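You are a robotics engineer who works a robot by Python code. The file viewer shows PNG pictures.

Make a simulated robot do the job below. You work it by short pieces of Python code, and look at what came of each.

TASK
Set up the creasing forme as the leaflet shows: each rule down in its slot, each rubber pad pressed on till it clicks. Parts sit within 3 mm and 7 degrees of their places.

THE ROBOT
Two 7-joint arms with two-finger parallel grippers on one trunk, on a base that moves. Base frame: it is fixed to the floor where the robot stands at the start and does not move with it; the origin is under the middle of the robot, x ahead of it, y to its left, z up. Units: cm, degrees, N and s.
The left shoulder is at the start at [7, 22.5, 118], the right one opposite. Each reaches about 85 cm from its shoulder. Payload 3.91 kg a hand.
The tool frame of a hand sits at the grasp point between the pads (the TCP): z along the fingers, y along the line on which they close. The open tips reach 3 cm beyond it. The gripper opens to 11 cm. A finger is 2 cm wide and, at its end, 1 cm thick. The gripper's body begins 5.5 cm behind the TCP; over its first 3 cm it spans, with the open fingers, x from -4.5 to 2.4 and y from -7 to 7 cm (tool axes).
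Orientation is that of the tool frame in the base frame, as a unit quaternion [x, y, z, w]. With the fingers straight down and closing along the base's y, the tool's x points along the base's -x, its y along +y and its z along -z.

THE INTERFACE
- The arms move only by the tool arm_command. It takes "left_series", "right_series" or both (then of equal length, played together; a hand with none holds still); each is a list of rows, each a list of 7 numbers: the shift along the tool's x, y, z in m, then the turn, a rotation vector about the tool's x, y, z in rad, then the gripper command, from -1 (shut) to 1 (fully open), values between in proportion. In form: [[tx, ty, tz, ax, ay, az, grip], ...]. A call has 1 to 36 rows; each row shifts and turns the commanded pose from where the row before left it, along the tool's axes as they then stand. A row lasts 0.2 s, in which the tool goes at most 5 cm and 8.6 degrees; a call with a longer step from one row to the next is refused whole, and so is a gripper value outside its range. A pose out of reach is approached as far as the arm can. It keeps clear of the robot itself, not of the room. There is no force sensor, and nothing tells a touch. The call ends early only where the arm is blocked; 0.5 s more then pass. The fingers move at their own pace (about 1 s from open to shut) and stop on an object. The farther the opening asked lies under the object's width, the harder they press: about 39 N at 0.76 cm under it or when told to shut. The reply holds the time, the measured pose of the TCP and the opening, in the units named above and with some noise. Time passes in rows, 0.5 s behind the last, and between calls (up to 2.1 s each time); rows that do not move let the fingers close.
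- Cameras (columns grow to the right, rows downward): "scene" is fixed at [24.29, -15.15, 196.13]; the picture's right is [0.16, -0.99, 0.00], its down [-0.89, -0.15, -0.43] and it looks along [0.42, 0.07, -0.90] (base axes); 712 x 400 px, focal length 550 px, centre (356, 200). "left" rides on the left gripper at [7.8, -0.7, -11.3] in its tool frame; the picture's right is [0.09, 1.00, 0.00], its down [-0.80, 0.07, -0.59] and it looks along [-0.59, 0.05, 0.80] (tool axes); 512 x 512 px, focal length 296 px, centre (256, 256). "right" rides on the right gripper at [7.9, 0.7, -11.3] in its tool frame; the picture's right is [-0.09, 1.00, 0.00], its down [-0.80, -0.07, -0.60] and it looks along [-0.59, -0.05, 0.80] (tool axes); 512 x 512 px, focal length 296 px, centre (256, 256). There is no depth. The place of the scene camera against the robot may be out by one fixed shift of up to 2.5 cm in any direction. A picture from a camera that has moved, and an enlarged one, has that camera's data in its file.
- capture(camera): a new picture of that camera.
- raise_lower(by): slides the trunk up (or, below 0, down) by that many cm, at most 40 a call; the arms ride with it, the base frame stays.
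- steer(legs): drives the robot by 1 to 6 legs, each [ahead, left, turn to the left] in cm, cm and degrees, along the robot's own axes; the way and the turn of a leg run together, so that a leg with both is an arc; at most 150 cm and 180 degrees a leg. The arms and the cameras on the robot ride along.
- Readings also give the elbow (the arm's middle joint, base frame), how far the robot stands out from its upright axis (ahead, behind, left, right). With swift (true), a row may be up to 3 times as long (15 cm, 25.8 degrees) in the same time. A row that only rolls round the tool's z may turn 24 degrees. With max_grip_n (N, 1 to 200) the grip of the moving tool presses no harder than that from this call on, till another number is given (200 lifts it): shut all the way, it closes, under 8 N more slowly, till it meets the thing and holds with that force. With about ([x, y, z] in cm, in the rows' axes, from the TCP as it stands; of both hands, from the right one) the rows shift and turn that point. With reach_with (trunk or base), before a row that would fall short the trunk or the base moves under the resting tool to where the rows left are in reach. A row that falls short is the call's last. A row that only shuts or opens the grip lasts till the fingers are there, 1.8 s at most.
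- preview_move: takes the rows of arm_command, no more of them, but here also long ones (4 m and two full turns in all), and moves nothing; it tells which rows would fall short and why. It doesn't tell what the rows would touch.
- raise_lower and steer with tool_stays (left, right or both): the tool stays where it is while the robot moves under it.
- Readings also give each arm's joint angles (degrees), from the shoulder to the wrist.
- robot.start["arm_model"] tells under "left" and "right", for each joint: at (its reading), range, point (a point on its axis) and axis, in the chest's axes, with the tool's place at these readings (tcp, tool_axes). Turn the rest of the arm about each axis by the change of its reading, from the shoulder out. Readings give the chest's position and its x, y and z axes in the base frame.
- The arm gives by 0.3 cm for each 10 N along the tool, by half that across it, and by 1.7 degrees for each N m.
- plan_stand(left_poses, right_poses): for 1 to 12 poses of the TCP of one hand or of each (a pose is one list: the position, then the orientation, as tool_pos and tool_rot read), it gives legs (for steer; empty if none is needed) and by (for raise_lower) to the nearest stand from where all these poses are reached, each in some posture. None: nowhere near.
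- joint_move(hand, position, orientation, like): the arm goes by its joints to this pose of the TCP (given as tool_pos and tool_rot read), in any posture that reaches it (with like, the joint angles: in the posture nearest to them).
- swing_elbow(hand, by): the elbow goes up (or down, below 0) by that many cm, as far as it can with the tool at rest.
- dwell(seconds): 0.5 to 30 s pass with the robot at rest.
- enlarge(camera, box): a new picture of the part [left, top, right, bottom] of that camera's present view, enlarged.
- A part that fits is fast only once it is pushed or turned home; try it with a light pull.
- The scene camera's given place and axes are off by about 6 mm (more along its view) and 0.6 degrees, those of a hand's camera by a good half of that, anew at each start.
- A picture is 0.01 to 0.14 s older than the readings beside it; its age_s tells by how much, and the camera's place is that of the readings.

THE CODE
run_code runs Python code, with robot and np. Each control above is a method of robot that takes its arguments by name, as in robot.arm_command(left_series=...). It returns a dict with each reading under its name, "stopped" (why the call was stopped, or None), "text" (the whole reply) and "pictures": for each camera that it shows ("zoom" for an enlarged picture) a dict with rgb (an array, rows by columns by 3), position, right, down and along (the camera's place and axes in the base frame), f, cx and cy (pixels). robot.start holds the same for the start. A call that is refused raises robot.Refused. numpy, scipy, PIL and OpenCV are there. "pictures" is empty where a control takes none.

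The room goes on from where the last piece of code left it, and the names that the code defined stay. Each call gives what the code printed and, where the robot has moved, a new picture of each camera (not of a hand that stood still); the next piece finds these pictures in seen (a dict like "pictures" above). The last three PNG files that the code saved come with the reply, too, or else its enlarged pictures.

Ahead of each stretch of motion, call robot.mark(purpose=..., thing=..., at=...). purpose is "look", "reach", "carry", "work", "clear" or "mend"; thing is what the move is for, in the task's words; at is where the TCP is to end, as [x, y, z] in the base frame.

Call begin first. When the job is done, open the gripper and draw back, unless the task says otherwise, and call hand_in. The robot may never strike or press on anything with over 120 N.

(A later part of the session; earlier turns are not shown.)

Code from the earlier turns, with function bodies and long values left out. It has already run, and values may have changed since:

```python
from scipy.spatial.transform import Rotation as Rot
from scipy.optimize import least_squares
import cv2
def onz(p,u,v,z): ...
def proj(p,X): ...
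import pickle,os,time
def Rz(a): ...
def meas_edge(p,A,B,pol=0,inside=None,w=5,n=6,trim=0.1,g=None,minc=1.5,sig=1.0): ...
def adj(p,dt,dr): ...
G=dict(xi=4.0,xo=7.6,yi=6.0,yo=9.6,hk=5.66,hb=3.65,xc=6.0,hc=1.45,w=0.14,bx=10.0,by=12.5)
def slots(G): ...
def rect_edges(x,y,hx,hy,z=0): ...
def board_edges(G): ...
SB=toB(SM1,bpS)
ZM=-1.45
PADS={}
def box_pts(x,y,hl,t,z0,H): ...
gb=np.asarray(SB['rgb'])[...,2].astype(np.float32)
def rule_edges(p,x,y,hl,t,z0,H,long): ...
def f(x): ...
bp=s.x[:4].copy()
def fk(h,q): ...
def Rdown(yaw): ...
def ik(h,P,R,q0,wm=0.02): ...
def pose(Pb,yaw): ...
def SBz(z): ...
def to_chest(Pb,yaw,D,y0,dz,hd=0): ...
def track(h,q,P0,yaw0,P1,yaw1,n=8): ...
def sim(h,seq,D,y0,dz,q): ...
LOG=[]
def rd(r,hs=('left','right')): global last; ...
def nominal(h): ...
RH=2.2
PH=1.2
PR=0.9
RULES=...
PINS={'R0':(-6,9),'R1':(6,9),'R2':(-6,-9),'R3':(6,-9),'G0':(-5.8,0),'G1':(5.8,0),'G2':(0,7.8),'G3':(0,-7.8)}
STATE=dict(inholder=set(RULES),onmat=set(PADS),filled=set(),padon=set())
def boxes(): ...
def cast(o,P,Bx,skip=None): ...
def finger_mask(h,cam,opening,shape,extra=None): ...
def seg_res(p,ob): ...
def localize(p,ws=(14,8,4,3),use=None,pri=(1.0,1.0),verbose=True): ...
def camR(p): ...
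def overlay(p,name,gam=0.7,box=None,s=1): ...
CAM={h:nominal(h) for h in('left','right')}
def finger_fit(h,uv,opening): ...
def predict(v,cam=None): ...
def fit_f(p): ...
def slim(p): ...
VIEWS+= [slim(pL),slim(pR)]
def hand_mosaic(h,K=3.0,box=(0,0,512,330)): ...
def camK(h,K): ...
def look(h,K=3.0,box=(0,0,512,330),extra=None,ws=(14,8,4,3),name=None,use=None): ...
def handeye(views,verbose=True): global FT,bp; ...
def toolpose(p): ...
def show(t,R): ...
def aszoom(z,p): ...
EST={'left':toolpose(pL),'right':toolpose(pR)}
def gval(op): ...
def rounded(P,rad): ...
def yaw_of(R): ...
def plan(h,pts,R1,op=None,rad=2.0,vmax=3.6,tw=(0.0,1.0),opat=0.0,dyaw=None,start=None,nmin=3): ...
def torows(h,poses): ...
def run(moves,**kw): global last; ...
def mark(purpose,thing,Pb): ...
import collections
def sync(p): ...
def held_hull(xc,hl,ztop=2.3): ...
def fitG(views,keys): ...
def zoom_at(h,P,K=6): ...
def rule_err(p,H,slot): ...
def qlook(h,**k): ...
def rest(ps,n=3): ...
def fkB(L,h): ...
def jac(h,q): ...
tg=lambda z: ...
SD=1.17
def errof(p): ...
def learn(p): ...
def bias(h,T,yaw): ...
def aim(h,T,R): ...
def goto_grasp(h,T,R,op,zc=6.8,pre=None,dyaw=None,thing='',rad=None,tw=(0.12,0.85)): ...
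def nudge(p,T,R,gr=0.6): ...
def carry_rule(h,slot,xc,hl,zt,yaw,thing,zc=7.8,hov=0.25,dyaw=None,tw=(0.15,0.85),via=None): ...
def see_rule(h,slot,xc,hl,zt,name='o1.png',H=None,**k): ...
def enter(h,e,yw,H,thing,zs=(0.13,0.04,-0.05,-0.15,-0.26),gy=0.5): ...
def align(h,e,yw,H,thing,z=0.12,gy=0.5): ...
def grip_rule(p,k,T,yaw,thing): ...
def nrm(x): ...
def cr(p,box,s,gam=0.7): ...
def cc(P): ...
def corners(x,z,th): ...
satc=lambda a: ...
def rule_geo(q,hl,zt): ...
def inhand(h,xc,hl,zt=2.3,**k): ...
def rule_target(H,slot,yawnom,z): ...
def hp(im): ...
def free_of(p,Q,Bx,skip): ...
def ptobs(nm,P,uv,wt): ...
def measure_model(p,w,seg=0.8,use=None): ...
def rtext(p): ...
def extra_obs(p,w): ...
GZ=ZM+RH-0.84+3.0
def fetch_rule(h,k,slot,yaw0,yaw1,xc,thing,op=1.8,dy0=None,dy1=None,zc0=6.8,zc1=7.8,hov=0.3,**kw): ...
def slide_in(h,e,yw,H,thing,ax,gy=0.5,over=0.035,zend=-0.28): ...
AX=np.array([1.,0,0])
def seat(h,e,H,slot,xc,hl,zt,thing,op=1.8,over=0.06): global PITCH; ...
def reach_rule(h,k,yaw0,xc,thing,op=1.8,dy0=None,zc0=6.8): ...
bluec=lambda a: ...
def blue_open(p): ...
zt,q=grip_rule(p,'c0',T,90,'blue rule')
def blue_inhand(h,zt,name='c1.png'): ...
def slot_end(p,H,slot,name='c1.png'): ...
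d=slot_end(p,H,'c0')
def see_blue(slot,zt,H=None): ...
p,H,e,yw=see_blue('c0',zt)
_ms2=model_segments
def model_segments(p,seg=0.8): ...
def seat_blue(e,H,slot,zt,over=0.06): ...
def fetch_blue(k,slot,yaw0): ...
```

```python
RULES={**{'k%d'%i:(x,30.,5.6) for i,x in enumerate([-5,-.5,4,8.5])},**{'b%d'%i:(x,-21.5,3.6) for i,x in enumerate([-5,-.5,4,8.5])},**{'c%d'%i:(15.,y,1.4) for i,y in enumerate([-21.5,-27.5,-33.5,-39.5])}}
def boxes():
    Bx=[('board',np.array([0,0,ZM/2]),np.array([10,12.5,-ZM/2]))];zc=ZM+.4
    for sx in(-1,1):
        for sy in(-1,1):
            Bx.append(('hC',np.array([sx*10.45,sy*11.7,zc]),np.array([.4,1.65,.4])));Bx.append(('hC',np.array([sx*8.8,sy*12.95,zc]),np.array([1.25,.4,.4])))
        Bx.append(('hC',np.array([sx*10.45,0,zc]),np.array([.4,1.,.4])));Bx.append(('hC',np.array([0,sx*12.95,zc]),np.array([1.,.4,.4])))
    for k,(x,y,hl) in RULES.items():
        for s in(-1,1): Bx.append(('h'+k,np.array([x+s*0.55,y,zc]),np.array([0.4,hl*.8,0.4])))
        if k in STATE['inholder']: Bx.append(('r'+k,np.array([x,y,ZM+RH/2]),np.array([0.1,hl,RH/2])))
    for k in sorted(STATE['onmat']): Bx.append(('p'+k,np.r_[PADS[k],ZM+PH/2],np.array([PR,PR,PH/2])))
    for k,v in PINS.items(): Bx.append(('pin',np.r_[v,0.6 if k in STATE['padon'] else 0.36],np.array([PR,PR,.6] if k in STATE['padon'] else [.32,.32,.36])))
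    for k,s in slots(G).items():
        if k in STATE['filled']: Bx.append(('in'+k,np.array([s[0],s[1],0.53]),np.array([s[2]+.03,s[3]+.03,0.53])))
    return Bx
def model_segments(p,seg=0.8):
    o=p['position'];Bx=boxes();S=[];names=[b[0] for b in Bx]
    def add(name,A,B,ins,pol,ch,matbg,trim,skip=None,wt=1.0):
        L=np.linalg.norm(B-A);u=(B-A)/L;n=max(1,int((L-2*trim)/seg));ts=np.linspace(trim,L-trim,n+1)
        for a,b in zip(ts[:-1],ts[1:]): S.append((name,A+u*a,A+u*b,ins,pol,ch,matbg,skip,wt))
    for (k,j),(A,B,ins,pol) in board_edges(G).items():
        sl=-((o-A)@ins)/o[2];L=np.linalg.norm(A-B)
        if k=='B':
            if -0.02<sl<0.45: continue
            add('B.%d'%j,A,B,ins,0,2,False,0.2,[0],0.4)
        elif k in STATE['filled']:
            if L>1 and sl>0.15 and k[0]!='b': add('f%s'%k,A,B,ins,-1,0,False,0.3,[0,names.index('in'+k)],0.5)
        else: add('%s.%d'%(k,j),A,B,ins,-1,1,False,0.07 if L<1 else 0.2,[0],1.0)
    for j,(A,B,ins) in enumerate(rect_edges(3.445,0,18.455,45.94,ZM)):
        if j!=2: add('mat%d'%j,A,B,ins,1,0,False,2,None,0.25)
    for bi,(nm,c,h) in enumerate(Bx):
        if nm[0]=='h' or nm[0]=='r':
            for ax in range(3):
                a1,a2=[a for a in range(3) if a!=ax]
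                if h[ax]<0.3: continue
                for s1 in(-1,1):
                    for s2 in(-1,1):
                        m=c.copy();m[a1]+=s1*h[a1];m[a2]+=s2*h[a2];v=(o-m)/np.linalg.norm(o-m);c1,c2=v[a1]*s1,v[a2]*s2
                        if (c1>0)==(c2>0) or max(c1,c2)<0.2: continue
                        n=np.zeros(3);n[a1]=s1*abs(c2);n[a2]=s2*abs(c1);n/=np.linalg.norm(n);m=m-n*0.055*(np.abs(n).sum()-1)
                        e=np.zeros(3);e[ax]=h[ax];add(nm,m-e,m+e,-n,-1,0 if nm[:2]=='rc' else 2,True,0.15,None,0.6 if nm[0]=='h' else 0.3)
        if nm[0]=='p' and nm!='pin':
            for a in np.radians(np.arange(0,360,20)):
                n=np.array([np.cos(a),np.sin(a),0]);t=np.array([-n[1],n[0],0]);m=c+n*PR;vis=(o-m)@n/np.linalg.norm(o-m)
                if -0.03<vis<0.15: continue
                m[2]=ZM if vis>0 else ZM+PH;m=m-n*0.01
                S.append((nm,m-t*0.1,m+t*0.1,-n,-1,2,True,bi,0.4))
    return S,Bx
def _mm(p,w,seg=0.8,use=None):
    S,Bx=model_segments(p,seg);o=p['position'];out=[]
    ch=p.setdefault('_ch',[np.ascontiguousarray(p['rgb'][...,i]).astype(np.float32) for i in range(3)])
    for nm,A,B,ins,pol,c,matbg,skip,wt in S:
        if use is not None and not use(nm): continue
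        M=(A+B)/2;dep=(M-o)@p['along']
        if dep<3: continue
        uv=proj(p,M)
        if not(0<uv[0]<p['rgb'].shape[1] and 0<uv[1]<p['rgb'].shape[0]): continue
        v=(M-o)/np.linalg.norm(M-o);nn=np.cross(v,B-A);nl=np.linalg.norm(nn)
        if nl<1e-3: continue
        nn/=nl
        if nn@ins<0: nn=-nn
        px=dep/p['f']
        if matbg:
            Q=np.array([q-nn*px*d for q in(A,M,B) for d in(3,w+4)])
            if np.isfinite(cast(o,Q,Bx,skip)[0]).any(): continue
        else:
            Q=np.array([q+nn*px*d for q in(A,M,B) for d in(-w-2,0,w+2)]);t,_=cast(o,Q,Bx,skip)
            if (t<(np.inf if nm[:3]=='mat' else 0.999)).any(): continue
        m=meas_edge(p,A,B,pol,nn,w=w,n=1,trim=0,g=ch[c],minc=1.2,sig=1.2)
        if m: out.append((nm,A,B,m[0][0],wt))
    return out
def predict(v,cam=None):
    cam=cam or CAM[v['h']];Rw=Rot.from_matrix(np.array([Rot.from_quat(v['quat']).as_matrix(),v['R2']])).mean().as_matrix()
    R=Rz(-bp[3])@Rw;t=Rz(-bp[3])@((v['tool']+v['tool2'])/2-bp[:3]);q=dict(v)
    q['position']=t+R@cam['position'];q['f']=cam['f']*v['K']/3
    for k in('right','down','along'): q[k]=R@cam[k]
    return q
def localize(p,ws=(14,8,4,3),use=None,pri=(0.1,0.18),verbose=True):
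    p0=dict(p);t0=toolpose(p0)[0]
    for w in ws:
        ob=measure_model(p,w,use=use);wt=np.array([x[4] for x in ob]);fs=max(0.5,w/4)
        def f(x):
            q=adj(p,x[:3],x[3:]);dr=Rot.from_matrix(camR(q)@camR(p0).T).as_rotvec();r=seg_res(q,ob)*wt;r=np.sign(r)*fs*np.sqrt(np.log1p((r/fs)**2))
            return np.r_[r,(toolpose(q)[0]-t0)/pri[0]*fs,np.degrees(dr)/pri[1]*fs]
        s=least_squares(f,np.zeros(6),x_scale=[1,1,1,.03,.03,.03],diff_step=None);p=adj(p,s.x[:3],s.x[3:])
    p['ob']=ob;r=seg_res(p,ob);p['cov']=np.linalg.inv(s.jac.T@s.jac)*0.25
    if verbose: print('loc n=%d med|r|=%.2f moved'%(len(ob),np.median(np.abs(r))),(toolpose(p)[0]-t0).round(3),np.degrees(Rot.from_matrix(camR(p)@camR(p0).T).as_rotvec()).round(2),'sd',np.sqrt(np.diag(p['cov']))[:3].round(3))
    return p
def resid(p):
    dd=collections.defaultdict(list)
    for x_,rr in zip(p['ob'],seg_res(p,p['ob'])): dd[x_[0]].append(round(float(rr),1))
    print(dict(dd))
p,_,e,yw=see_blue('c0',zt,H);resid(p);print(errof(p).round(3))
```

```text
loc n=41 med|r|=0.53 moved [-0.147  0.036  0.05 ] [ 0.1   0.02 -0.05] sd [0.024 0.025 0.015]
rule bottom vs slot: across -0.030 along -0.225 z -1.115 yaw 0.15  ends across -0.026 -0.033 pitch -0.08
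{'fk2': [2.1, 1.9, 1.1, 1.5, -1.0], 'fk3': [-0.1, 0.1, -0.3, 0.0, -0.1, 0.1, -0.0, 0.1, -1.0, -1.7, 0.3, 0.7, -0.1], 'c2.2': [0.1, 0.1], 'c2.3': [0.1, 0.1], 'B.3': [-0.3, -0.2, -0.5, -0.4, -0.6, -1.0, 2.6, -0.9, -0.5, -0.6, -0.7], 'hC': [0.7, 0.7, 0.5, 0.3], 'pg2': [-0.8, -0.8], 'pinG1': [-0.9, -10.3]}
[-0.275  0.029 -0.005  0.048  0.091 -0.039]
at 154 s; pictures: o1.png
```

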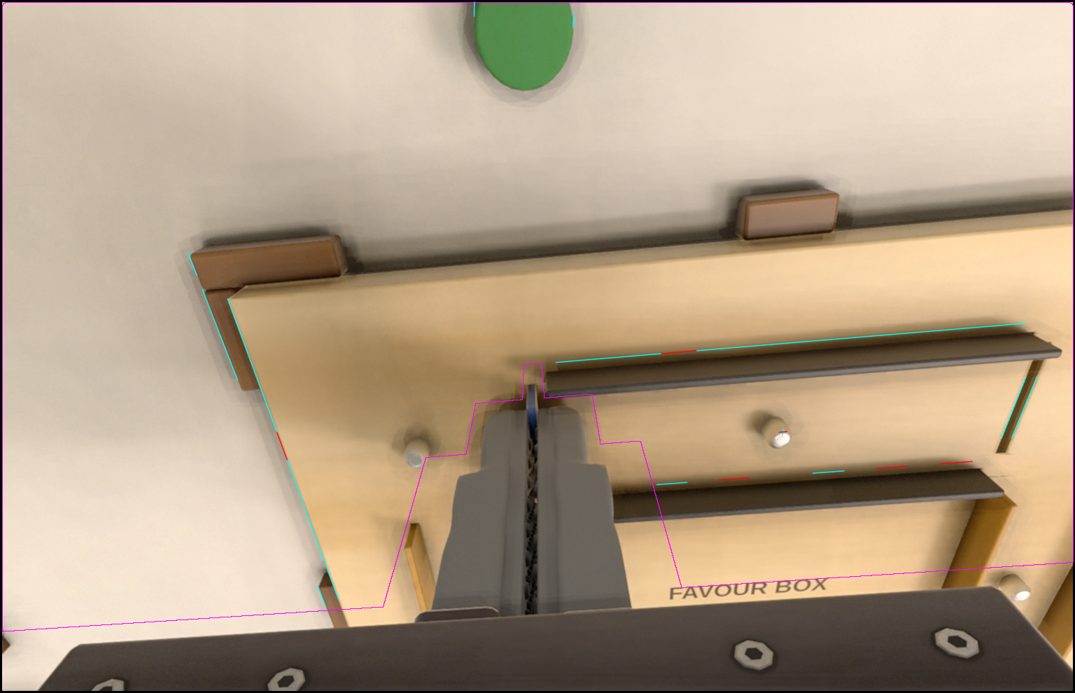

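```python
VIEWS.pop()
_ms3=model_segments
def model_segments(p,seg=0.8):
    S,Bx=_ms3(p,seg);o=p['position'];out=[];names=[b[0] for b in Bx]
    for s in S:
        nm=s[0];s=list(s)
        if nm[0]=='f': continue
        if nm[0]=='h' or nm[:2] in('rb','pr'): s[5]=3
        if nm[:2]=='pg': s[5]=4
        if nm[:2]=='rc': s[5]=5
        out.append(tuple(s))
    for k,s in slots(G).items():
        if k in STATE['filled'] and k[0]=='k' and abs(o[0]-s[0])>2.5:
            sx=-np.sign(o[0]-s[0]);m=np.array([s[0]+sx*0.1,0,RH-SD]);v=o-m;v[1]=0;v/=np.linalg.norm(v);n=np.array([sx*abs(v[2]),0,abs(v[0])]);m=m-n*0.05*(np.abs(n).sum()-1)
            for y in np.arange(-5.2,5.1,0.8): out.append(('t'+k,m+[0,y,0],m+[0,y+.8,0],-n,-1,0,False,[0,names.index('in'+k)],0.12))
    return out,Bx
def chans(p):
    if len(p.get('_ch',[]))<6:
        a=p['rgb'].astype(np.float32);p['_ch']=[np.ascontiguousarray(a[...,i]) for i in range(3)]+[150*(a[...,2]+2)/(a[...,0]+4),150*(a[...,0]+2)/(a[...,1]+4),150*(a[...,0]+2)/(a[...,2]+4)]
def measure_model(p,w,seg=0.8,use=None):
    chans(p);return _mm(p,w,seg,use)+[o[:4]+(o[4]*(1.6 if o[0][:3]=='pin' else 1),) for o in extra_obs(p,min(w,8))]
p,_,e,yw=see_blue('c0',zt,H);resid(p);print(errof(p).round(3))
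```

```text
loc n=47 med|r|=0.74 moved [0.072 0.018 0.047] [ 0.17 -0.04 -0.08] sd [0.026 0.017 0.015]
rule bottom vs slot: across -0.042 along -0.001 z -1.117 yaw 0.12  ends across -0.039 -0.045 pitch -0.02
{'c2.0': [0.1], 'c2.2': [-0.1, 0.0], 'c2.3': [0.0, 0.1], 'B.3': [0.3, 0.1, -0.2, 0.1, -0.1, -0.4, -0.6, 0.1, -0.0], 'hC': [-1.6, 1.4, 1.3, 1.2, 0.2], 'pg2': [0.8, 0.5, -0.5, -1.1, -0.7], 'tk2': [-1.3, -1.1, -1.0, -1.0, -0.9, -1.0, -0.9, -0.8, -0.9], 'tk3': [-0.9, -0.9, -0.9, -0.9, -0.9, -0.8, -0.8, -0.7, -0.8, -0.6, -0.7, -0.5], 'pinG1': [0.1, -0.0]}
[-0.056  0.011 -0.008  0.121  0.035 -0.073]
at 154 s; pictures: o1.png
```

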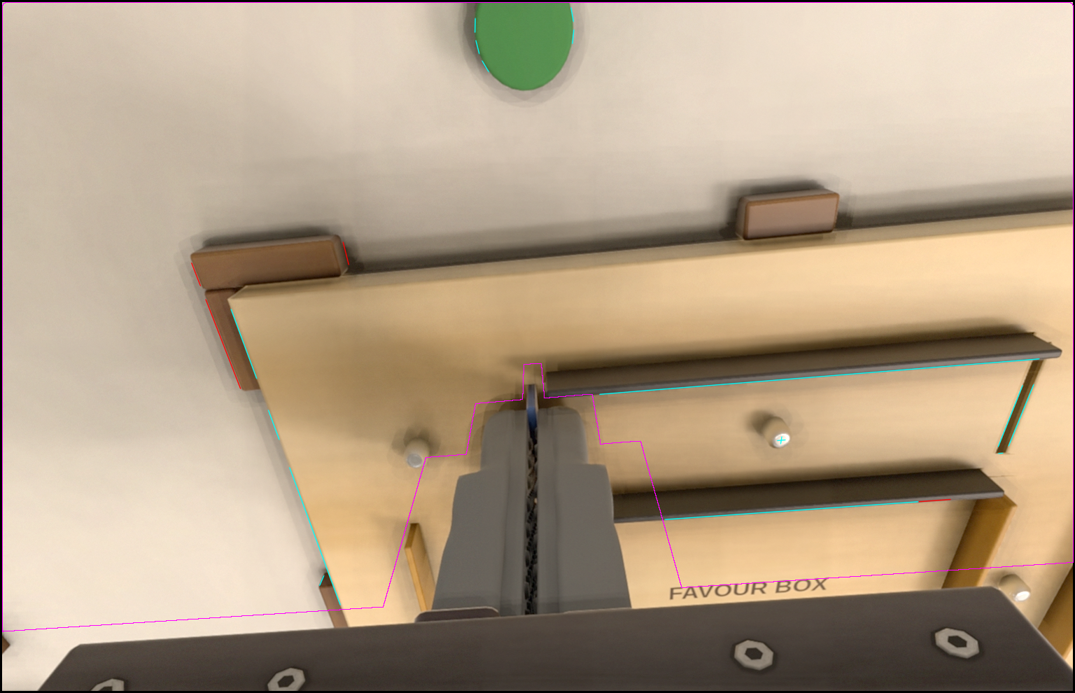

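```python
def finger_mask(h,cam,opening,shape,extra=None):
    m=np.zeros(shape,np.uint8);K=cam['f']/296.1
    def hull(P): cv2.fillConvexPoly(m,cv2.convexHull(proj(cam,P).astype(np.int32)),1)
    for s in(-1,1):
        o=opening/2
        hull(np.array([[x,s*y,z] for x in(-1.1,1.1) for y in(o,o+1.25) for z in(3.05,-1)]))
        hull(np.array([[x,s*y,z] for x in(-1.15,1.15) for y,z in((o,0.3),(o+1.55,0.3),(o,-6),(o+1.7,-6))]))
    for P in extra or []: hull(P)
    a,b=((290,324) if h=='left' else (308,277))
    cv2.fillConvexPoly(m,(np.array([[0,a-3],[512,b-3],[512,512],[0,512]])*K).astype(np.int32),1)
    return cv2.dilate(m,np.ones((int(2*K)|1,int(2*K)|1),np.uint8))>0
T,Rc=EST['right'];STATE['filled'].add('c0');mark('clear','blue rule',T);run({'right':[(T,Rc,1.8)]})
p,H,e,yw,zt,d=fetch_blue('c1','c1',90);resid(p)
```

```text
rows 1 t 155.0 stopped None chest z 124.01
  right read-cmd [-0.16  0.   -0.05] open 1.78 [101.6, -6.6, -123.5, 71.0, -60.1, 21.5, -9.8]
rows 26 t 160.9 stopped None chest z 123.79
  right read-cmd [-0.08 -0.05 -0.16] open 1.78 [98.5, 32.2, -122.9, 65.6, -66.4, 17.9, 35.3]
loc n=57 med|r|=0.25 moved [0.039 0.017 0.029] [ 0.   -0.06  0.02] sd [0.017 0.024 0.019]
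[ 14.874 -27.512   2.926] yaw 90.37 tilt(z-axis xy) [-0.12  0.13] want [ 15.   -27.5    2.91]
lag [-0.093  0.023 -0.16   0.021 -0.112  0.346]
blue rule at tool x -0.028 y -0.098 width 0.254 -> forme frame [ 14.967 -27.479   0.75 ]
rows 1 t 161.7 stopped None chest z 123.79
  right read-cmd [-0.01 -0.02 -0.22] open 0.07 [98.4, 32.1, -122.8, 65.3, -66.5, 18.0, 35.6]
loc n=62 med|r|=0.33 moved [-0.022  0.069  0.001] [ 0.01 -0.03  0.01] sd [0.017 0.025 0.019]
gripped at [ 14.931 -27.507   2.953] yaw 89.86 tilt(z-axis xy) [-0.13  0.12]
blue in hand: foot end x 1.363 top end x 1.354 y -0.021 width 0.177
rows 30 t 168.4 stopped None chest z 124.06
  right read-cmd [-0.05  0.09 -0.03] open 0.06 [103.6, -0.1, -114.5, 98.2, -64.2, 9.7, 8.2]
blue in hand: foot end x 1.410 top end x 1.351 y -0.017 width 0.185
loc n=86 med|r|=0.37 moved [-0.048 -0.025 -0.073] [ 0.12 -0.08 -0.05] sd [0.018 0.014 0.008]
rule bottom vs slot: across 0.116 along 0.022 z 0.340 yaw -0.11  ends across 0.114 0.119 pitch 0.30
lag [-0.084  0.045 -0.123  0.102 -0.201 -0.135]
slot end seen-model [ 0.007 -0.004  0.   ] True True
{'c3.0': [0.3], 'c3.2': [-0.2, -0.0, 0.1], 'c3.3': [-0.1, 0.0, 0.1], 'B.0': [-1.8, -1.0, -2.1, -1.4, -1.1, -1.7, -1.3, -1.7, -1.7, 0.5, 0.4, 0.5, -2.0, -1.1, 0.4, 0.4, 0.4], 'B.3': [0.2, 0.2, 0.1, -0.0, -0.9, -0.9, -0.4, -0.3, -0.4, -0.8, 0.4, -0.6, -0.7, -0.6], 'hC': [0.7, 0.6, 0.5, -0.2, 0.2, 0.0], 'tk0': [-2.5, -2.5, -2.3], 'tk1': [-1.0, -1.0, -1.0, -0.8, -0.9, -0.7, -0.7, -0.5, -0.5, -0.4, -0.4, -0.2, -0.4], 'text': [-0.1, 0.1, 0.1, 0.2, 0.1, 0.3, 0.2, 0.3, -0.5, -0.0, -0.3, 0.0, -0.1, 0.1, -0.0, 0.2, 0.0, 0.2, 0.2, 0.3], 'pinR0': [0.1, -0.1], 'pinG0': [-0.3, 0.0], 'pinG2': [0.7, -0.2]}
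at 168 s; pictures: scene, right, o1.png, c1.png
```

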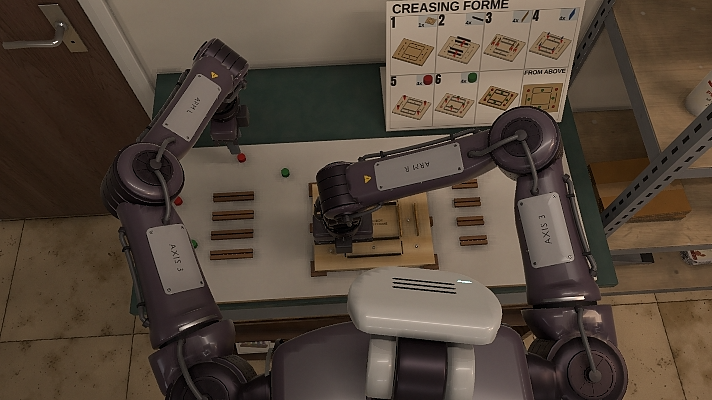

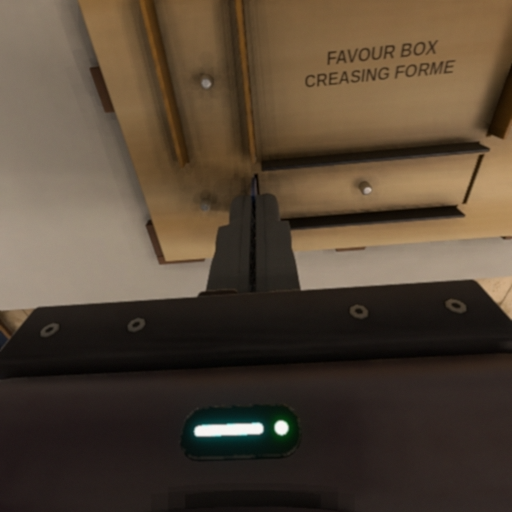

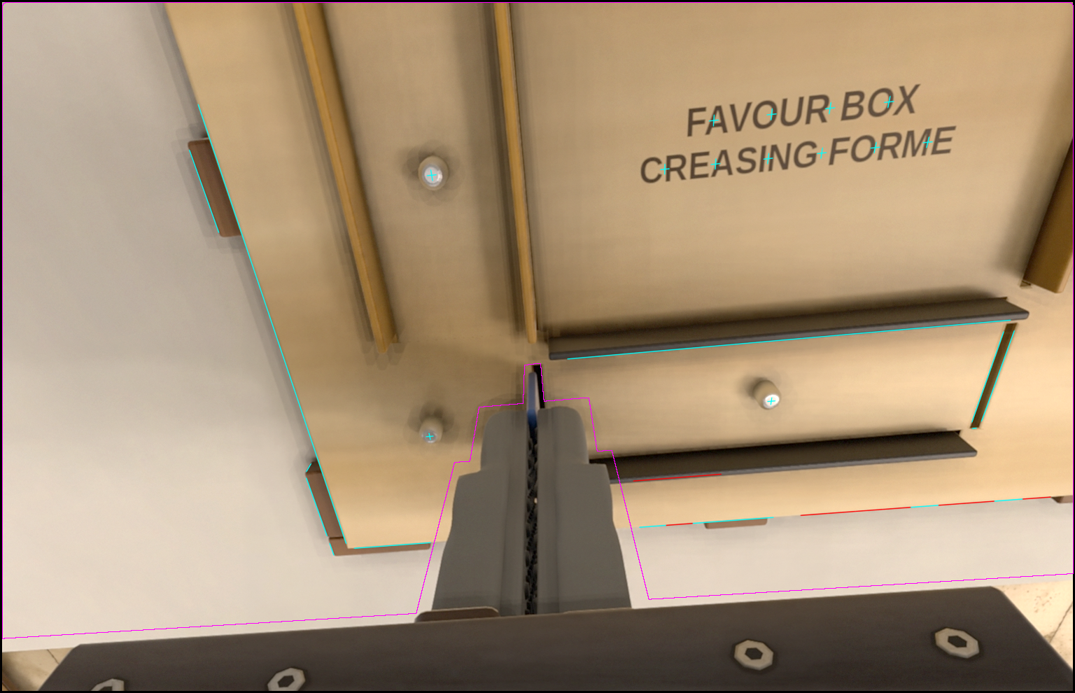

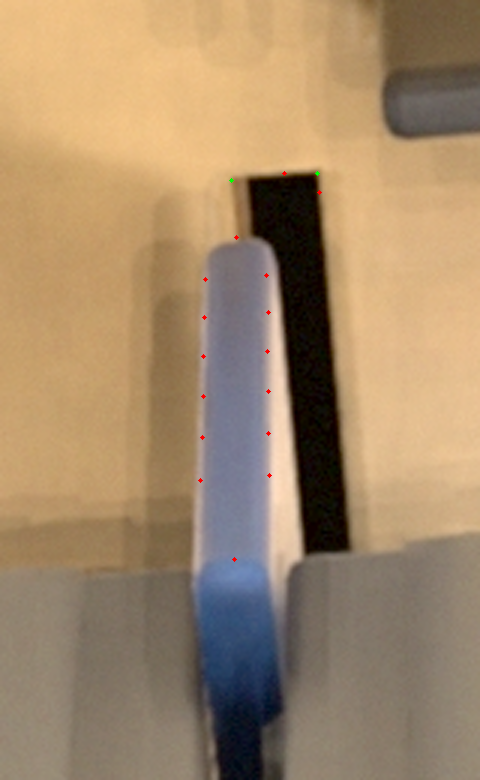

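```python
e=e-d-[0.01,0,0]
slide_in('right',e,yw,H,'blue rule',AX)
p,H,e,yw=see_blue('c1',zt);print(errof(p).round(3));slot_end(p,H,'c1','c2.png')
seat_blue(e,H,'c1',zt)
p,H,e,yw,zt,d=fetch_blue('c2','c2',90)
```

```text
rows 8 t 170.1 stopped None chest z 124.08
  right read-cmd [0.01 0.1  0.2 ] open 0.06 [103.2, 0.1, -114.8, 97.9, -63.7, 9.5, 7.6]
blue in hand: foot end x 1.369 top end x 1.350 y -0.022 width 0.184
loc n=84 med|r|=0.34 moved [-0.04   0.047  0.054] [ 0.19 -0.14 -0.07] sd [0.017 0.013 0.008]
rule bottom vs slot: across 0.109 along -0.001 z 0.058 yaw -0.07  ends across 0.108 0.111 pitch 0.12
[-0.047  0.167  0.215  0.372 -0.024 -0.104]
slot end seen-model [ 0.007 -0.005  0.   ] True True
Traceback (most recent call last):
  File "code78", line 4, in <module>
    seat_blue(e,H,'c1',zt)
    ~~~~~~~~~^^^^^^^^^^^^^
  File "code73", line 6, in seat_blue
    assert e[2]<-0.14
           ^^^^^^^^^^
AssertionError
at 170 s; pictures: scene, o1.png, c2.png
```

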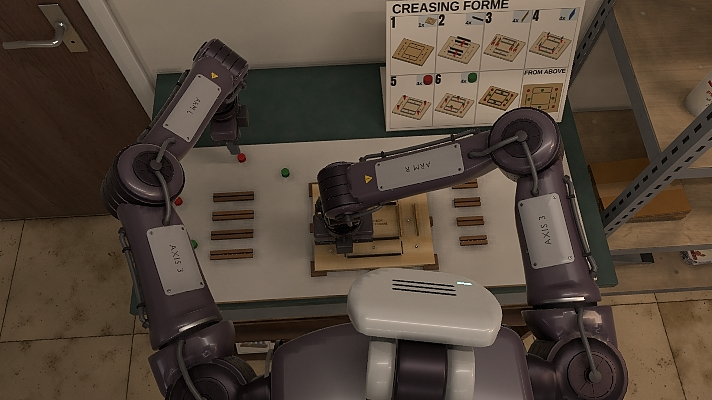

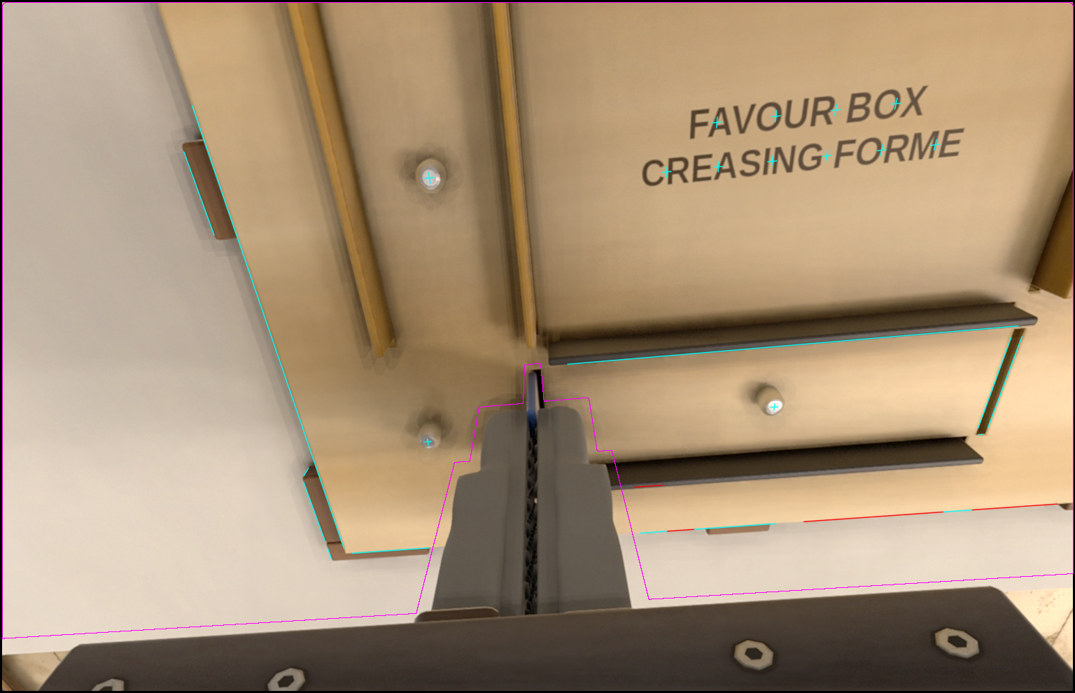

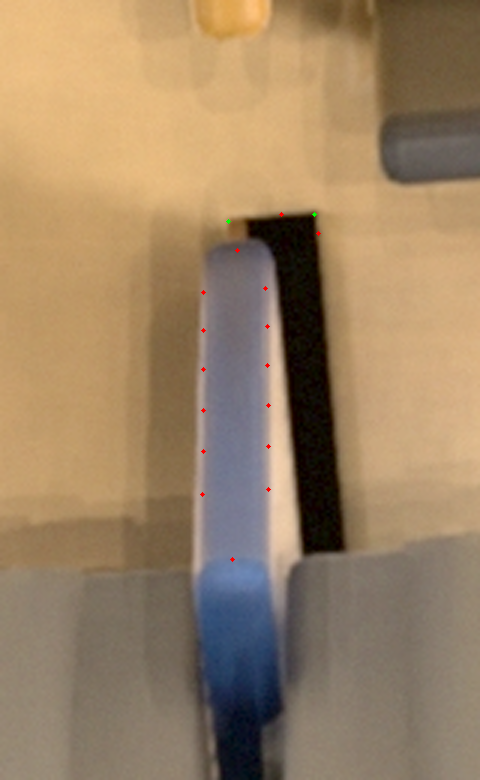

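```python
zt+=0.055
tc,Rc=EST['right'];T=tc+[0,0.02,0.28+0.055+0.13]
mark('mend','blue rule',T);run({'right':rest(plan('right',[T],Rc,nmin=2),2)})
H=blue_inhand('right',zt)
p,H,e,yw=see_blue('c1',zt,H);print(errof(p).round(3));d=slot_end(p,H,'c1');os.remove('o1.png')
```

```text
rows 4 t 171.0 stopped None chest z 124.03
  right read-cmd [-0.05 -0.04 -0.19] open 0.07 [103.4, 0.3, -114.6, 98.5, -64.1, 9.3, 8.1]
blue in hand: foot end x 1.384 top end x 1.327 y -0.034 width 0.220
loc n=85 med|r|=0.35 moved [ 0.001 -0.052  0.081] [ 0.18 -0.15 -0.08] sd [0.018 0.013 0.008]
rule bottom vs slot: across -0.093 along -0.068 z 0.126 yaw -0.09  ends across -0.096 -0.091 pitch 0.26
[-0.14  -0.048 -0.126  0.116 -0.167 -0.125]
slot end seen-model [ 0.007 -0.005  0.   ] True True
at 171 s; pictures: scene, c1.png
```

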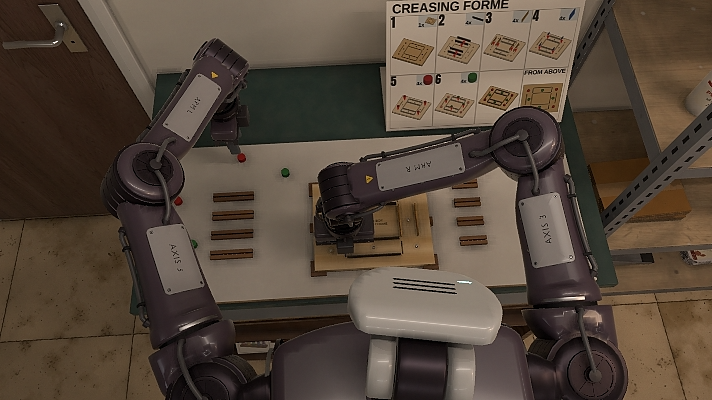

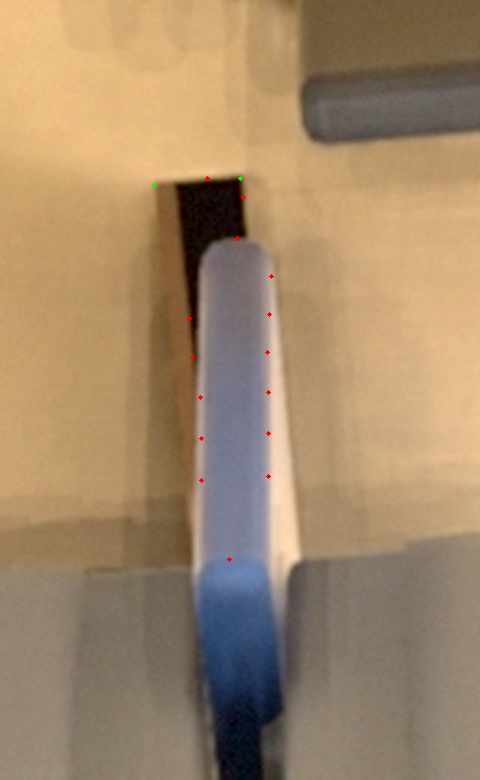

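```python
H['c'][1]=-0.019
tc,Rc=EST['right'];z0_=e[2]
ps=[(tc+[0.02,0.015+dy,z_-z0_],Rc,0.) for z_,dy in[(0.05,0),(0.0,0),(-0.04,0),(-0.06,0.04),(-0.07,0.08),(-0.08,0.0),(-0.09,-0.06),(-0.15,0),(-0.26,0)]]
mark('work','blue rule',ps[-1][0]);run({'right':rest(ps,1)})
p,H,e,yw=see_blue('c1',zt,H);print(errof(p).round(3));H2=blue_inhand('right',zt);d=slot_end(p,H2,'c1');os.remove('o1.png')
```

```text
rows 10 t 173.1 stopped None chest z 124.04
  right read-cmd [ 0.11  0.07 -0.13] open 0.06 [102.9, 0.0, -114.9, 98.0, -63.9, 9.0, 7.8]
loc n=82 med|r|=0.33 moved [-0.083 -0.016  0.027] [ 0.19 -0.07 -0.11] sd [0.017 0.013 0.008]
rule bottom vs slot: across -0.035 along 0.032 z -0.284 yaw -0.10  ends across -0.037 -0.032 pitch 0.27
[-0.06   0.009 -0.15   0.127 -0.173 -0.132]
blue in hand: foot end x 1.256 top end x 1.325 y -0.032 width 0.188
slot end seen-model [0.009 0.012 0.   ] True True
at 173 s; pictures: scene, right, c1.png
```

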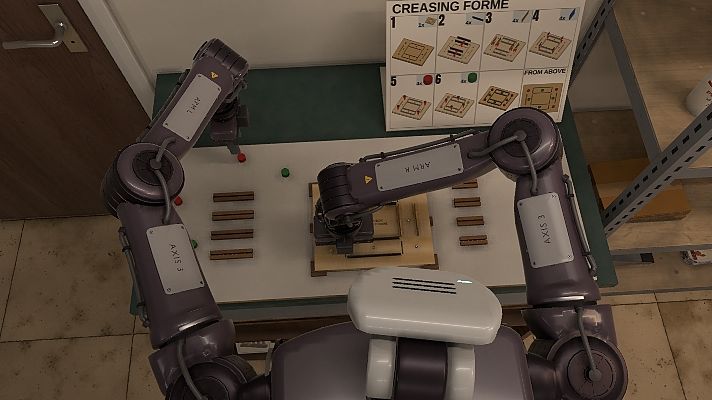

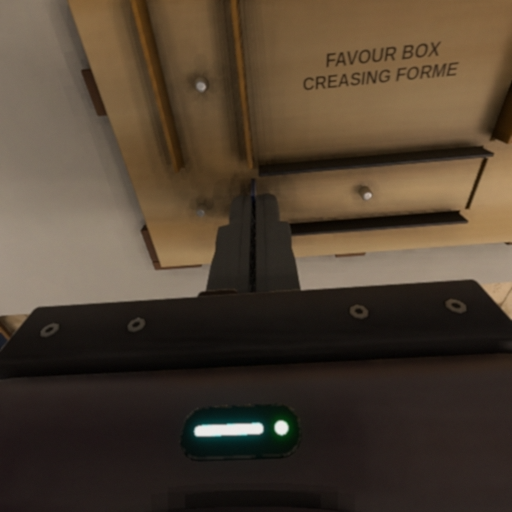

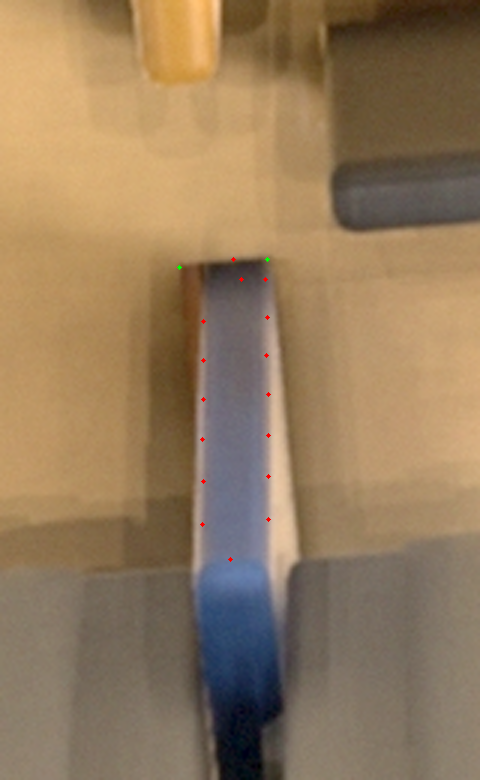

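```python
def slide_in(h,e,yw,H,thing,ax,gy=0.5):
    tc,Rc=EST[h];cc=tc+Rc@H['c'];R1=Rz(-yw*gy if abs(yw)>0.2 else 0)@Rc
    al=ax*(e@ax);ac=np.r_[e[:2],0]-al;n=np.linalg.norm(ac);u=-ac/max(n,1e-6)
    ps=[(np.r_[cc[:2],cc[2]-e[2]+z_]-al+u*(n+s)-R1@H['c'],R1,0.) for z_,s in[(max(e[2]*.5,.08),-min(n,0.03)),(0.03,-min(n,0.02)),(-0.03,0),(-0.055,0.035),(-0.07,0.075),(-0.08,0.0),(-0.09,-0.06),(-0.16,0),(-0.27,0)]]
    mark('work',thing,ps[-1][0]);run({h:rest(ps,1)})
_bi=blue_inhand
def blue_inhand(h,zt):
    H=_bi(h,zt);xt=onz(H['z'],*H['pts'][-1],zt+.05)[0];H['c'][0]=xt+0.052-1.4;H['c'][1]=-0.019;return H
def fetch_blue(k,slot,yaw0):
    p,T=reach_rule('right',k,yaw0,0,'blue rule');assert np.linalg.norm(toolpose(p)[0]-T)<0.45
    P=blue_open(p);T=np.r_[P[:2],GZ];assert np.linalg.norm(P[:2]-RULES[k][:2])<0.2
    zt,q=grip_rule(p,k,T,yaw0,'blue rule');zt+=0.04;H0=blue_inhand('right',zt)
    carry_rule('right',slot,H0['c'][0],1.4,zt,180,'blue rule',hov=0.3)
    p,H,e,yw=see_blue(slot,zt);learn(p);d=slot_end(p,H,slot)
    return p,H,e,yw,zt,d
seat_blue(e,H,'c1',zt)
p,H,e,yw,zt,d=fetch_blue('c2','c2',90);resid(p)
```

```text
rows 4 t 174.2 stopped None chest z 124.04
  right read-cmd [-0.01  0.02 -0.15] open 0.06 [101.9, -0.4, -115.7, 97.2, -63.3, 8.3, 7.5]
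loc n=82 med|r|=0.30 moved [ 0.018 -0.051  0.019] [ 0.15 -0.07 -0.04] sd [0.015 0.012 0.007]
rule bottom vs slot: across -0.024 along 0.034 z -1.188 yaw -0.10  ends across -0.026 -0.021 pitch 0.21
rows 1 t 175.0 stopped None chest z 124.03
  right read-cmd [-0.08 -0.03 -0.19] open 1.79 [101.8, -0.5, -115.8, 97.1, -63.3, 8.3, 7.5]
rows 26 t 181.0 stopped None chest z 123.87
  right read-cmd [ 0.03 -0.11 -0.13] open 1.79 [98.8, 35.8, -125.9, 61.4, -65.7, 20.4, 28.4]
loc n=50 med|r|=0.40 moved [0.042 0.067 0.025] [-0.01  0.08 -0.02] sd [0.027 0.023 0.016]
[ 15.108 -33.499   2.971] yaw 89.98 tilt(z-axis xy) [-0.24 -0.13] want [ 15.   -33.5    2.91]
lag [ 0.076  0.026 -0.103 -0.158  0.065  0.148]
blue rule at tool x -0.037 y 0.088 width 0.206 -> forme frame [ 15.011 -33.467   0.75 ]
rows 2 t 182.1 stopped None chest z 123.87
  right read-cmd [ 0.06  0.02 -0.06] open 0.11 [99.0, 36.2, -125.7, 62.2, -65.7, 20.0, 28.7]
loc n=44 med|r|=0.33 moved [-0.016  0.016 -0.016] [-0.03  0.06 -0.01] sd [0.028 0.027 0.016]
gripped at [ 14.934 -33.409   2.982] yaw 90.02 tilt(z-axis xy) [-0.26 -0.1 ]
blue in hand: foot end x 1.435 top end x 1.427 y -0.026 width 0.172
rows 30 t 189.1 stopped None chest z 123.9
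  right read-cmd [-0.1  -0.01 -0.25] open 0.1 [106.9, 14.1, -124.9, 89.0, -59.5, 16.5, -15.3]
blue in hand: foot end x 1.476 top end x 1.429 y -0.019 width 0.181
loc n=94 med|r|=0.56 moved [ 0.02  -0.022  0.042] [0.08 0.12 0.04] sd [0.015 0.016 0.011]
rule bottom vs slot: across 0.013 along -0.036 z 0.203 yaw 0.27  ends across 0.020 0.006 pitch -0.04
lag [-0.059  0.021 -0.241  0.068  0.148  0.098]
slot end seen-model [0.008 0.006 0.   ] True True
{'B.2': [0.1, 0.4, 0.4, 0.6, 0.5, 0.7, 2.1, 1.2, 0.5, 0.3, -0.1, -0.2], 'B.3': [0.4], 'hC': [-2.6, -2.7, 2.7, -1.8, 1.1], 'hb1': [-0.6, -0.5, -0.6, -0.6, -0.5, -0.6, -1.0, -0.7, 0.0, -0.0, -0.2, -0.2, -0.2], 'hb2': [-1.1, -0.5, -0.6, -0.5, -1.2, -1.3, 0.4, 0.6, 0.1], 'hb3': [-1.7, 0.2, -1.7, -1.9, -2.1], 'pg2': [-0.4, -0.4, -0.4, -0.6, -0.6, -0.9], 'tk2': [-0.9, -1.0, -1.0, -1.0, -1.0, -1.0, -1.1, -1.1, -1.1, -1.2], 'tk3': [0.8, 0.6, 0.5, 0.0, -0.2, -0.5, -0.4, -0.6, -0.6, -0.7, -0.7, -0.8, -0.8], 'text': [-0.2, 0.0, -0.0, 0.0, 0.0, -0.0, -0.2, 0.0, -0.1, 0.0, 0.0, 0.0, 0.1, -0.0], 'pinR3': [0.2, -0.1], 'pinG1': [0.9, -0.1], 'pinG2': [2.0, 0.7]}
at 189 s; pictures: scene, right, o1.png, c1.png
```

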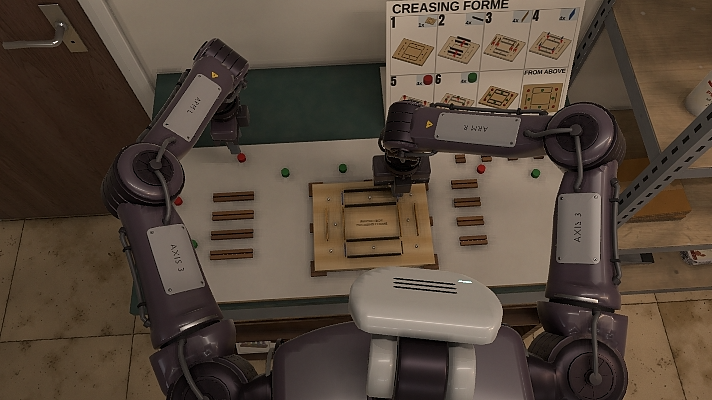

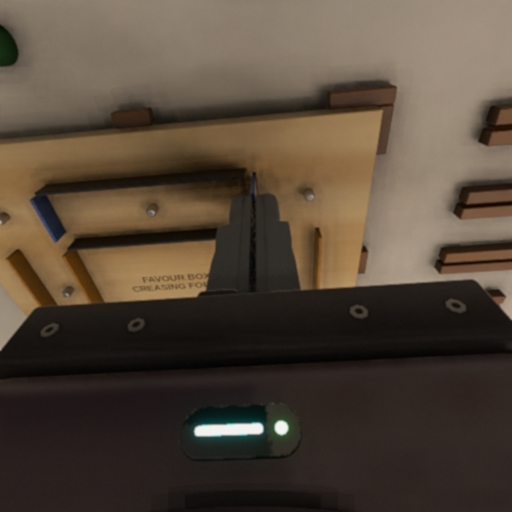

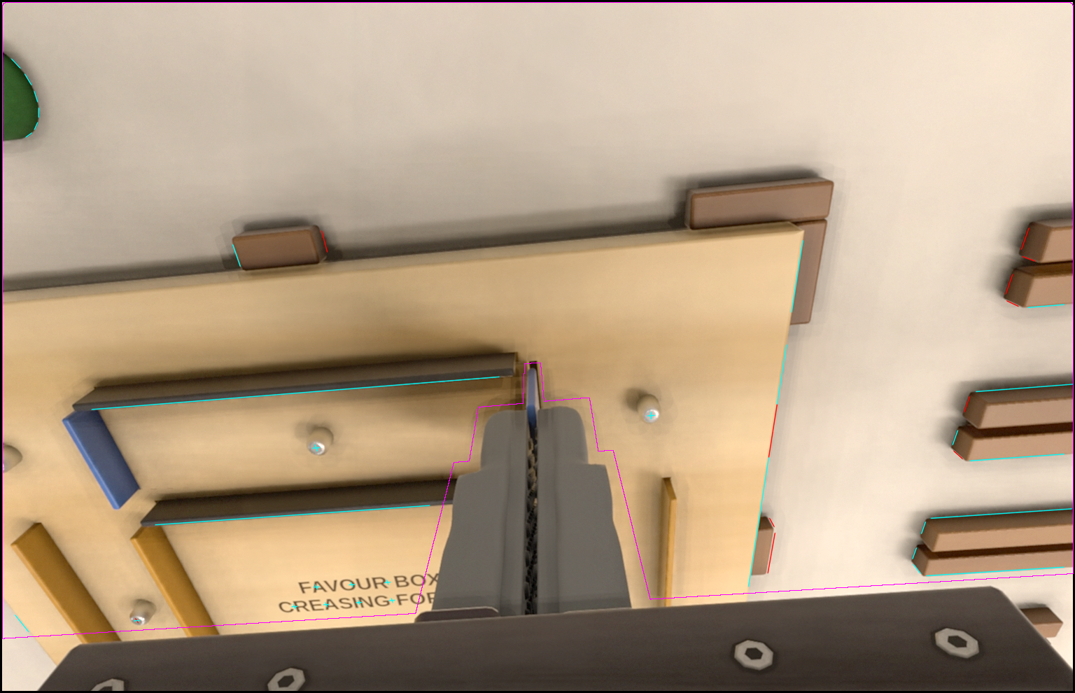

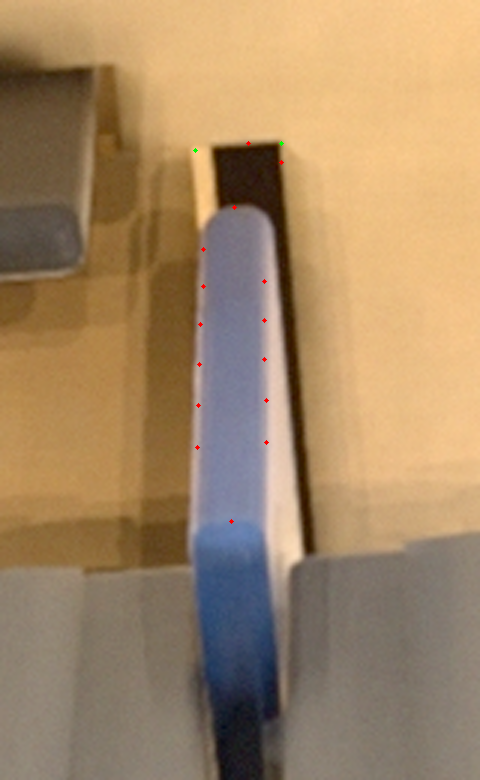

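```python
e=e-d
slide_in('right',e,yw,H,'blue rule',AX)
p,H,e,yw=see_blue('c2',zt,H);print(errof(p).round(3))
seat_blue(e,H,'c2',zt)
for L in LOG:
    if L['time_s'] in(74.0,160.9,181.0): print(L['time_s'],(Rz(-bp[3])@(np.array(L['right_elbow'])-bp[:3])).round(1),L['stands out'])
ps=goto_grasp('right',np.array([15,-39.5,GZ]),Rdown(270),1.8);print(len(ps),robot.preview_move(right_series=torows('right',ps))['text'])
```

```text
rows 10 t 191.2 stopped None chest z 123.9
  right read-cmd [-0.01 -0.02 -0.28] open 0.1 [106.4, 13.9, -125.1, 88.6, -59.2, 16.2, -15.4]
loc n=71 med|r|=0.55 moved [ 0.028 -0.018  0.077] [-0.02  0.05  0.06] sd [0.018 0.017 0.01 ]
rule bottom vs slot: across 0.032 along 0.011 z -0.208 yaw 0.29  ends across 0.039 0.025 pitch 0.01
[-0.059  0.055 -0.179 -0.044  0.104  0.257]
rows 4 t 192.2 stopped None chest z 123.91
  right read-cmd [-0.01  0.01 -0.2 ] open 0.1 [105.2, 13.5, -125.5, 87.9, -58.6, 15.4, -15.6]
loc n=52 med|r|=0.42 moved [-0.006  0.028  0.006] [-0.01 -0.07  0.07] sd [0.022 0.02  0.013]
rule bottom vs slot: across 0.034 along 0.043 z -1.169 yaw 0.28  ends across 0.041 0.027 pitch 0.13
rows 1 t 193.0 stopped None chest z 123.9
  right read-cmd [-0.01 -0.03 -0.19] open 1.8 [105.1, 13.5, -125.6, 87.8, -58.5, 15.4, -15.6]
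74.0 [-16.8 -43.6  41. ] [69.3, 26.5, 40.3, 51.6]
160.9 [-11.3 -36.4  39.6] [69.3, 26.5, 40.4, 44.9]
181.0 [-12.4 -38.2  39.6] [69.3, 26.5, 40.3, 46.4]
25 every row is in reach
at 193 s; pictures: scene, right, o1.png
```

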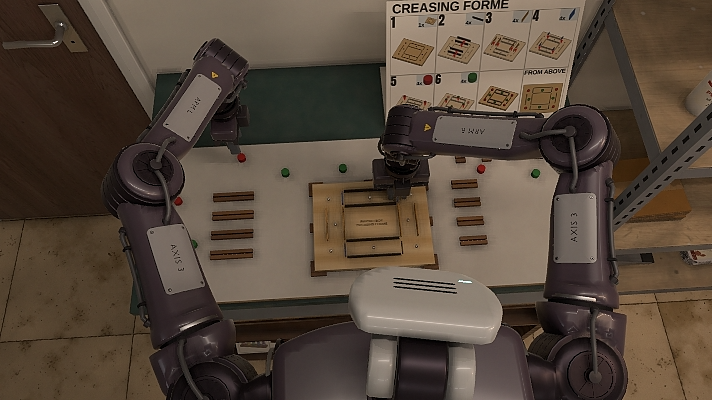

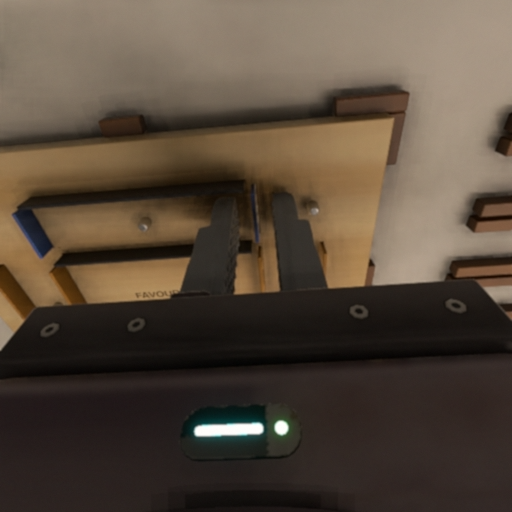

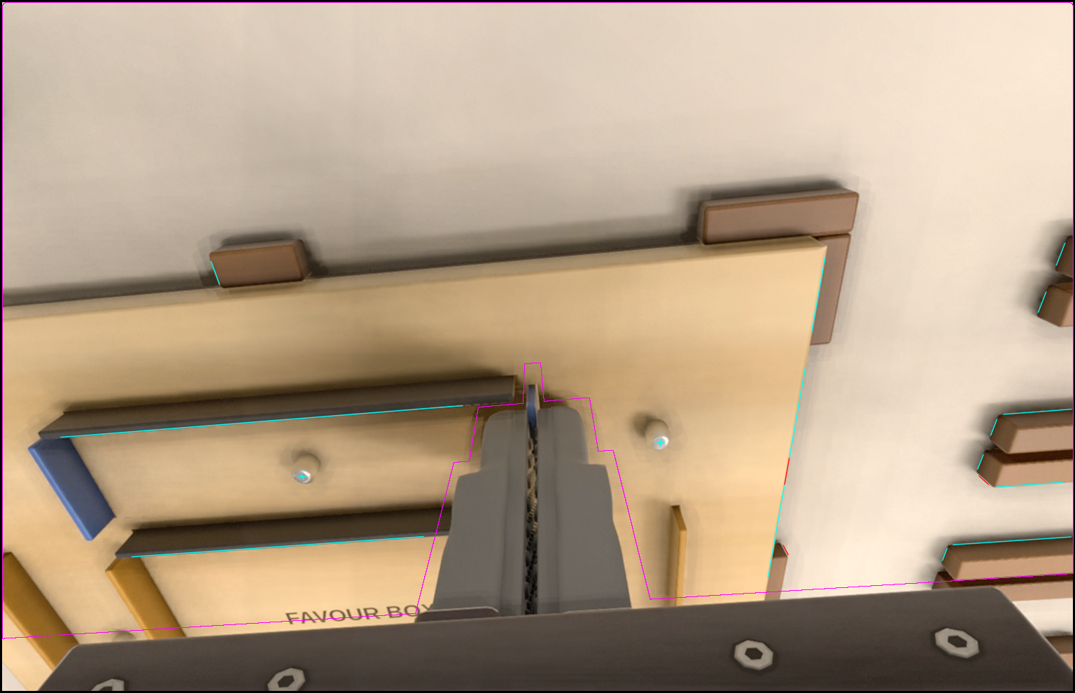

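```python
p,H,e,yw,zt,d=fetch_blue('c3','c3',270);print(LOG[-3]['stands out'])
```

```text
rows 26 t 198.9 stopped None chest z 124.02
  right read-cmd [ 0.15 -0.04 -0.1 ] open 1.8 [100.9, 37.0, -135.2, 56.9, -60.5, 27.2, -155.7]
loc n=45 med|r|=0.75 moved [ 0.063 -0.066 -0.023] [-0.04  0.22 -0.05] sd [0.027 0.028 0.019]
[ 15.168 -39.589   2.91 ] yaw -90.12 tilt(z-axis xy) [-0.25 -0.3 ] want [ 15.   -39.5    2.91]
lag [ 0.158 -0.062 -0.132 -0.289  0.329 -0.053]
blue rule at tool x 0.083 y -0.101 width 0.321 -> forme frame [ 15.058 -39.517   0.75 ]
rows 2 t 199.8 stopped None chest z 124.02
  right read-cmd [-0.07 -0.12 -0.12] open 0.09 [101.3, 37.9, -134.8, 58.2, -60.3, 26.6, -155.4]
loc n=42 med|r|=0.58 moved [0.149 0.02  0.001] [-0.02  0.17 -0.06] sd [0.027 0.029 0.019]
gripped at [ 14.987 -39.506   2.989] yaw -90.18 tilt(z-axis xy) [0.03 0.04]
blue in hand: foot end x 1.398 top end x 1.393 y -0.017 width 0.191
rows 30 t 206.5 stopped None chest z 123.73
  right read-cmd [-0.2   0.07 -0.21] open 0.08 [101.6, 23.9, -113.4, 114.1, -68.9, 1.7, -1.3]
blue in hand: foot end x 1.450 top end x 1.395 y -0.016 width 0.185
loc n=88 med|r|=0.55 moved [0.081 0.027 0.087] [-0.01  0.15 -0.06] sd [0.018 0.014 0.009]
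rule bottom vs slot: across 0.078 along -0.004 z 0.290 yaw 0.18  ends across 0.083 0.074 pitch -0.01
lag [-0.052  0.096 -0.11  -0.074  0.117  0.093]
slot end seen-model [0.001 0.002 0.   ] True True
[69.3, 26.5, 40.3, 47.3]
at 207 s; pictures: scene, right, o1.png, c1.png
```

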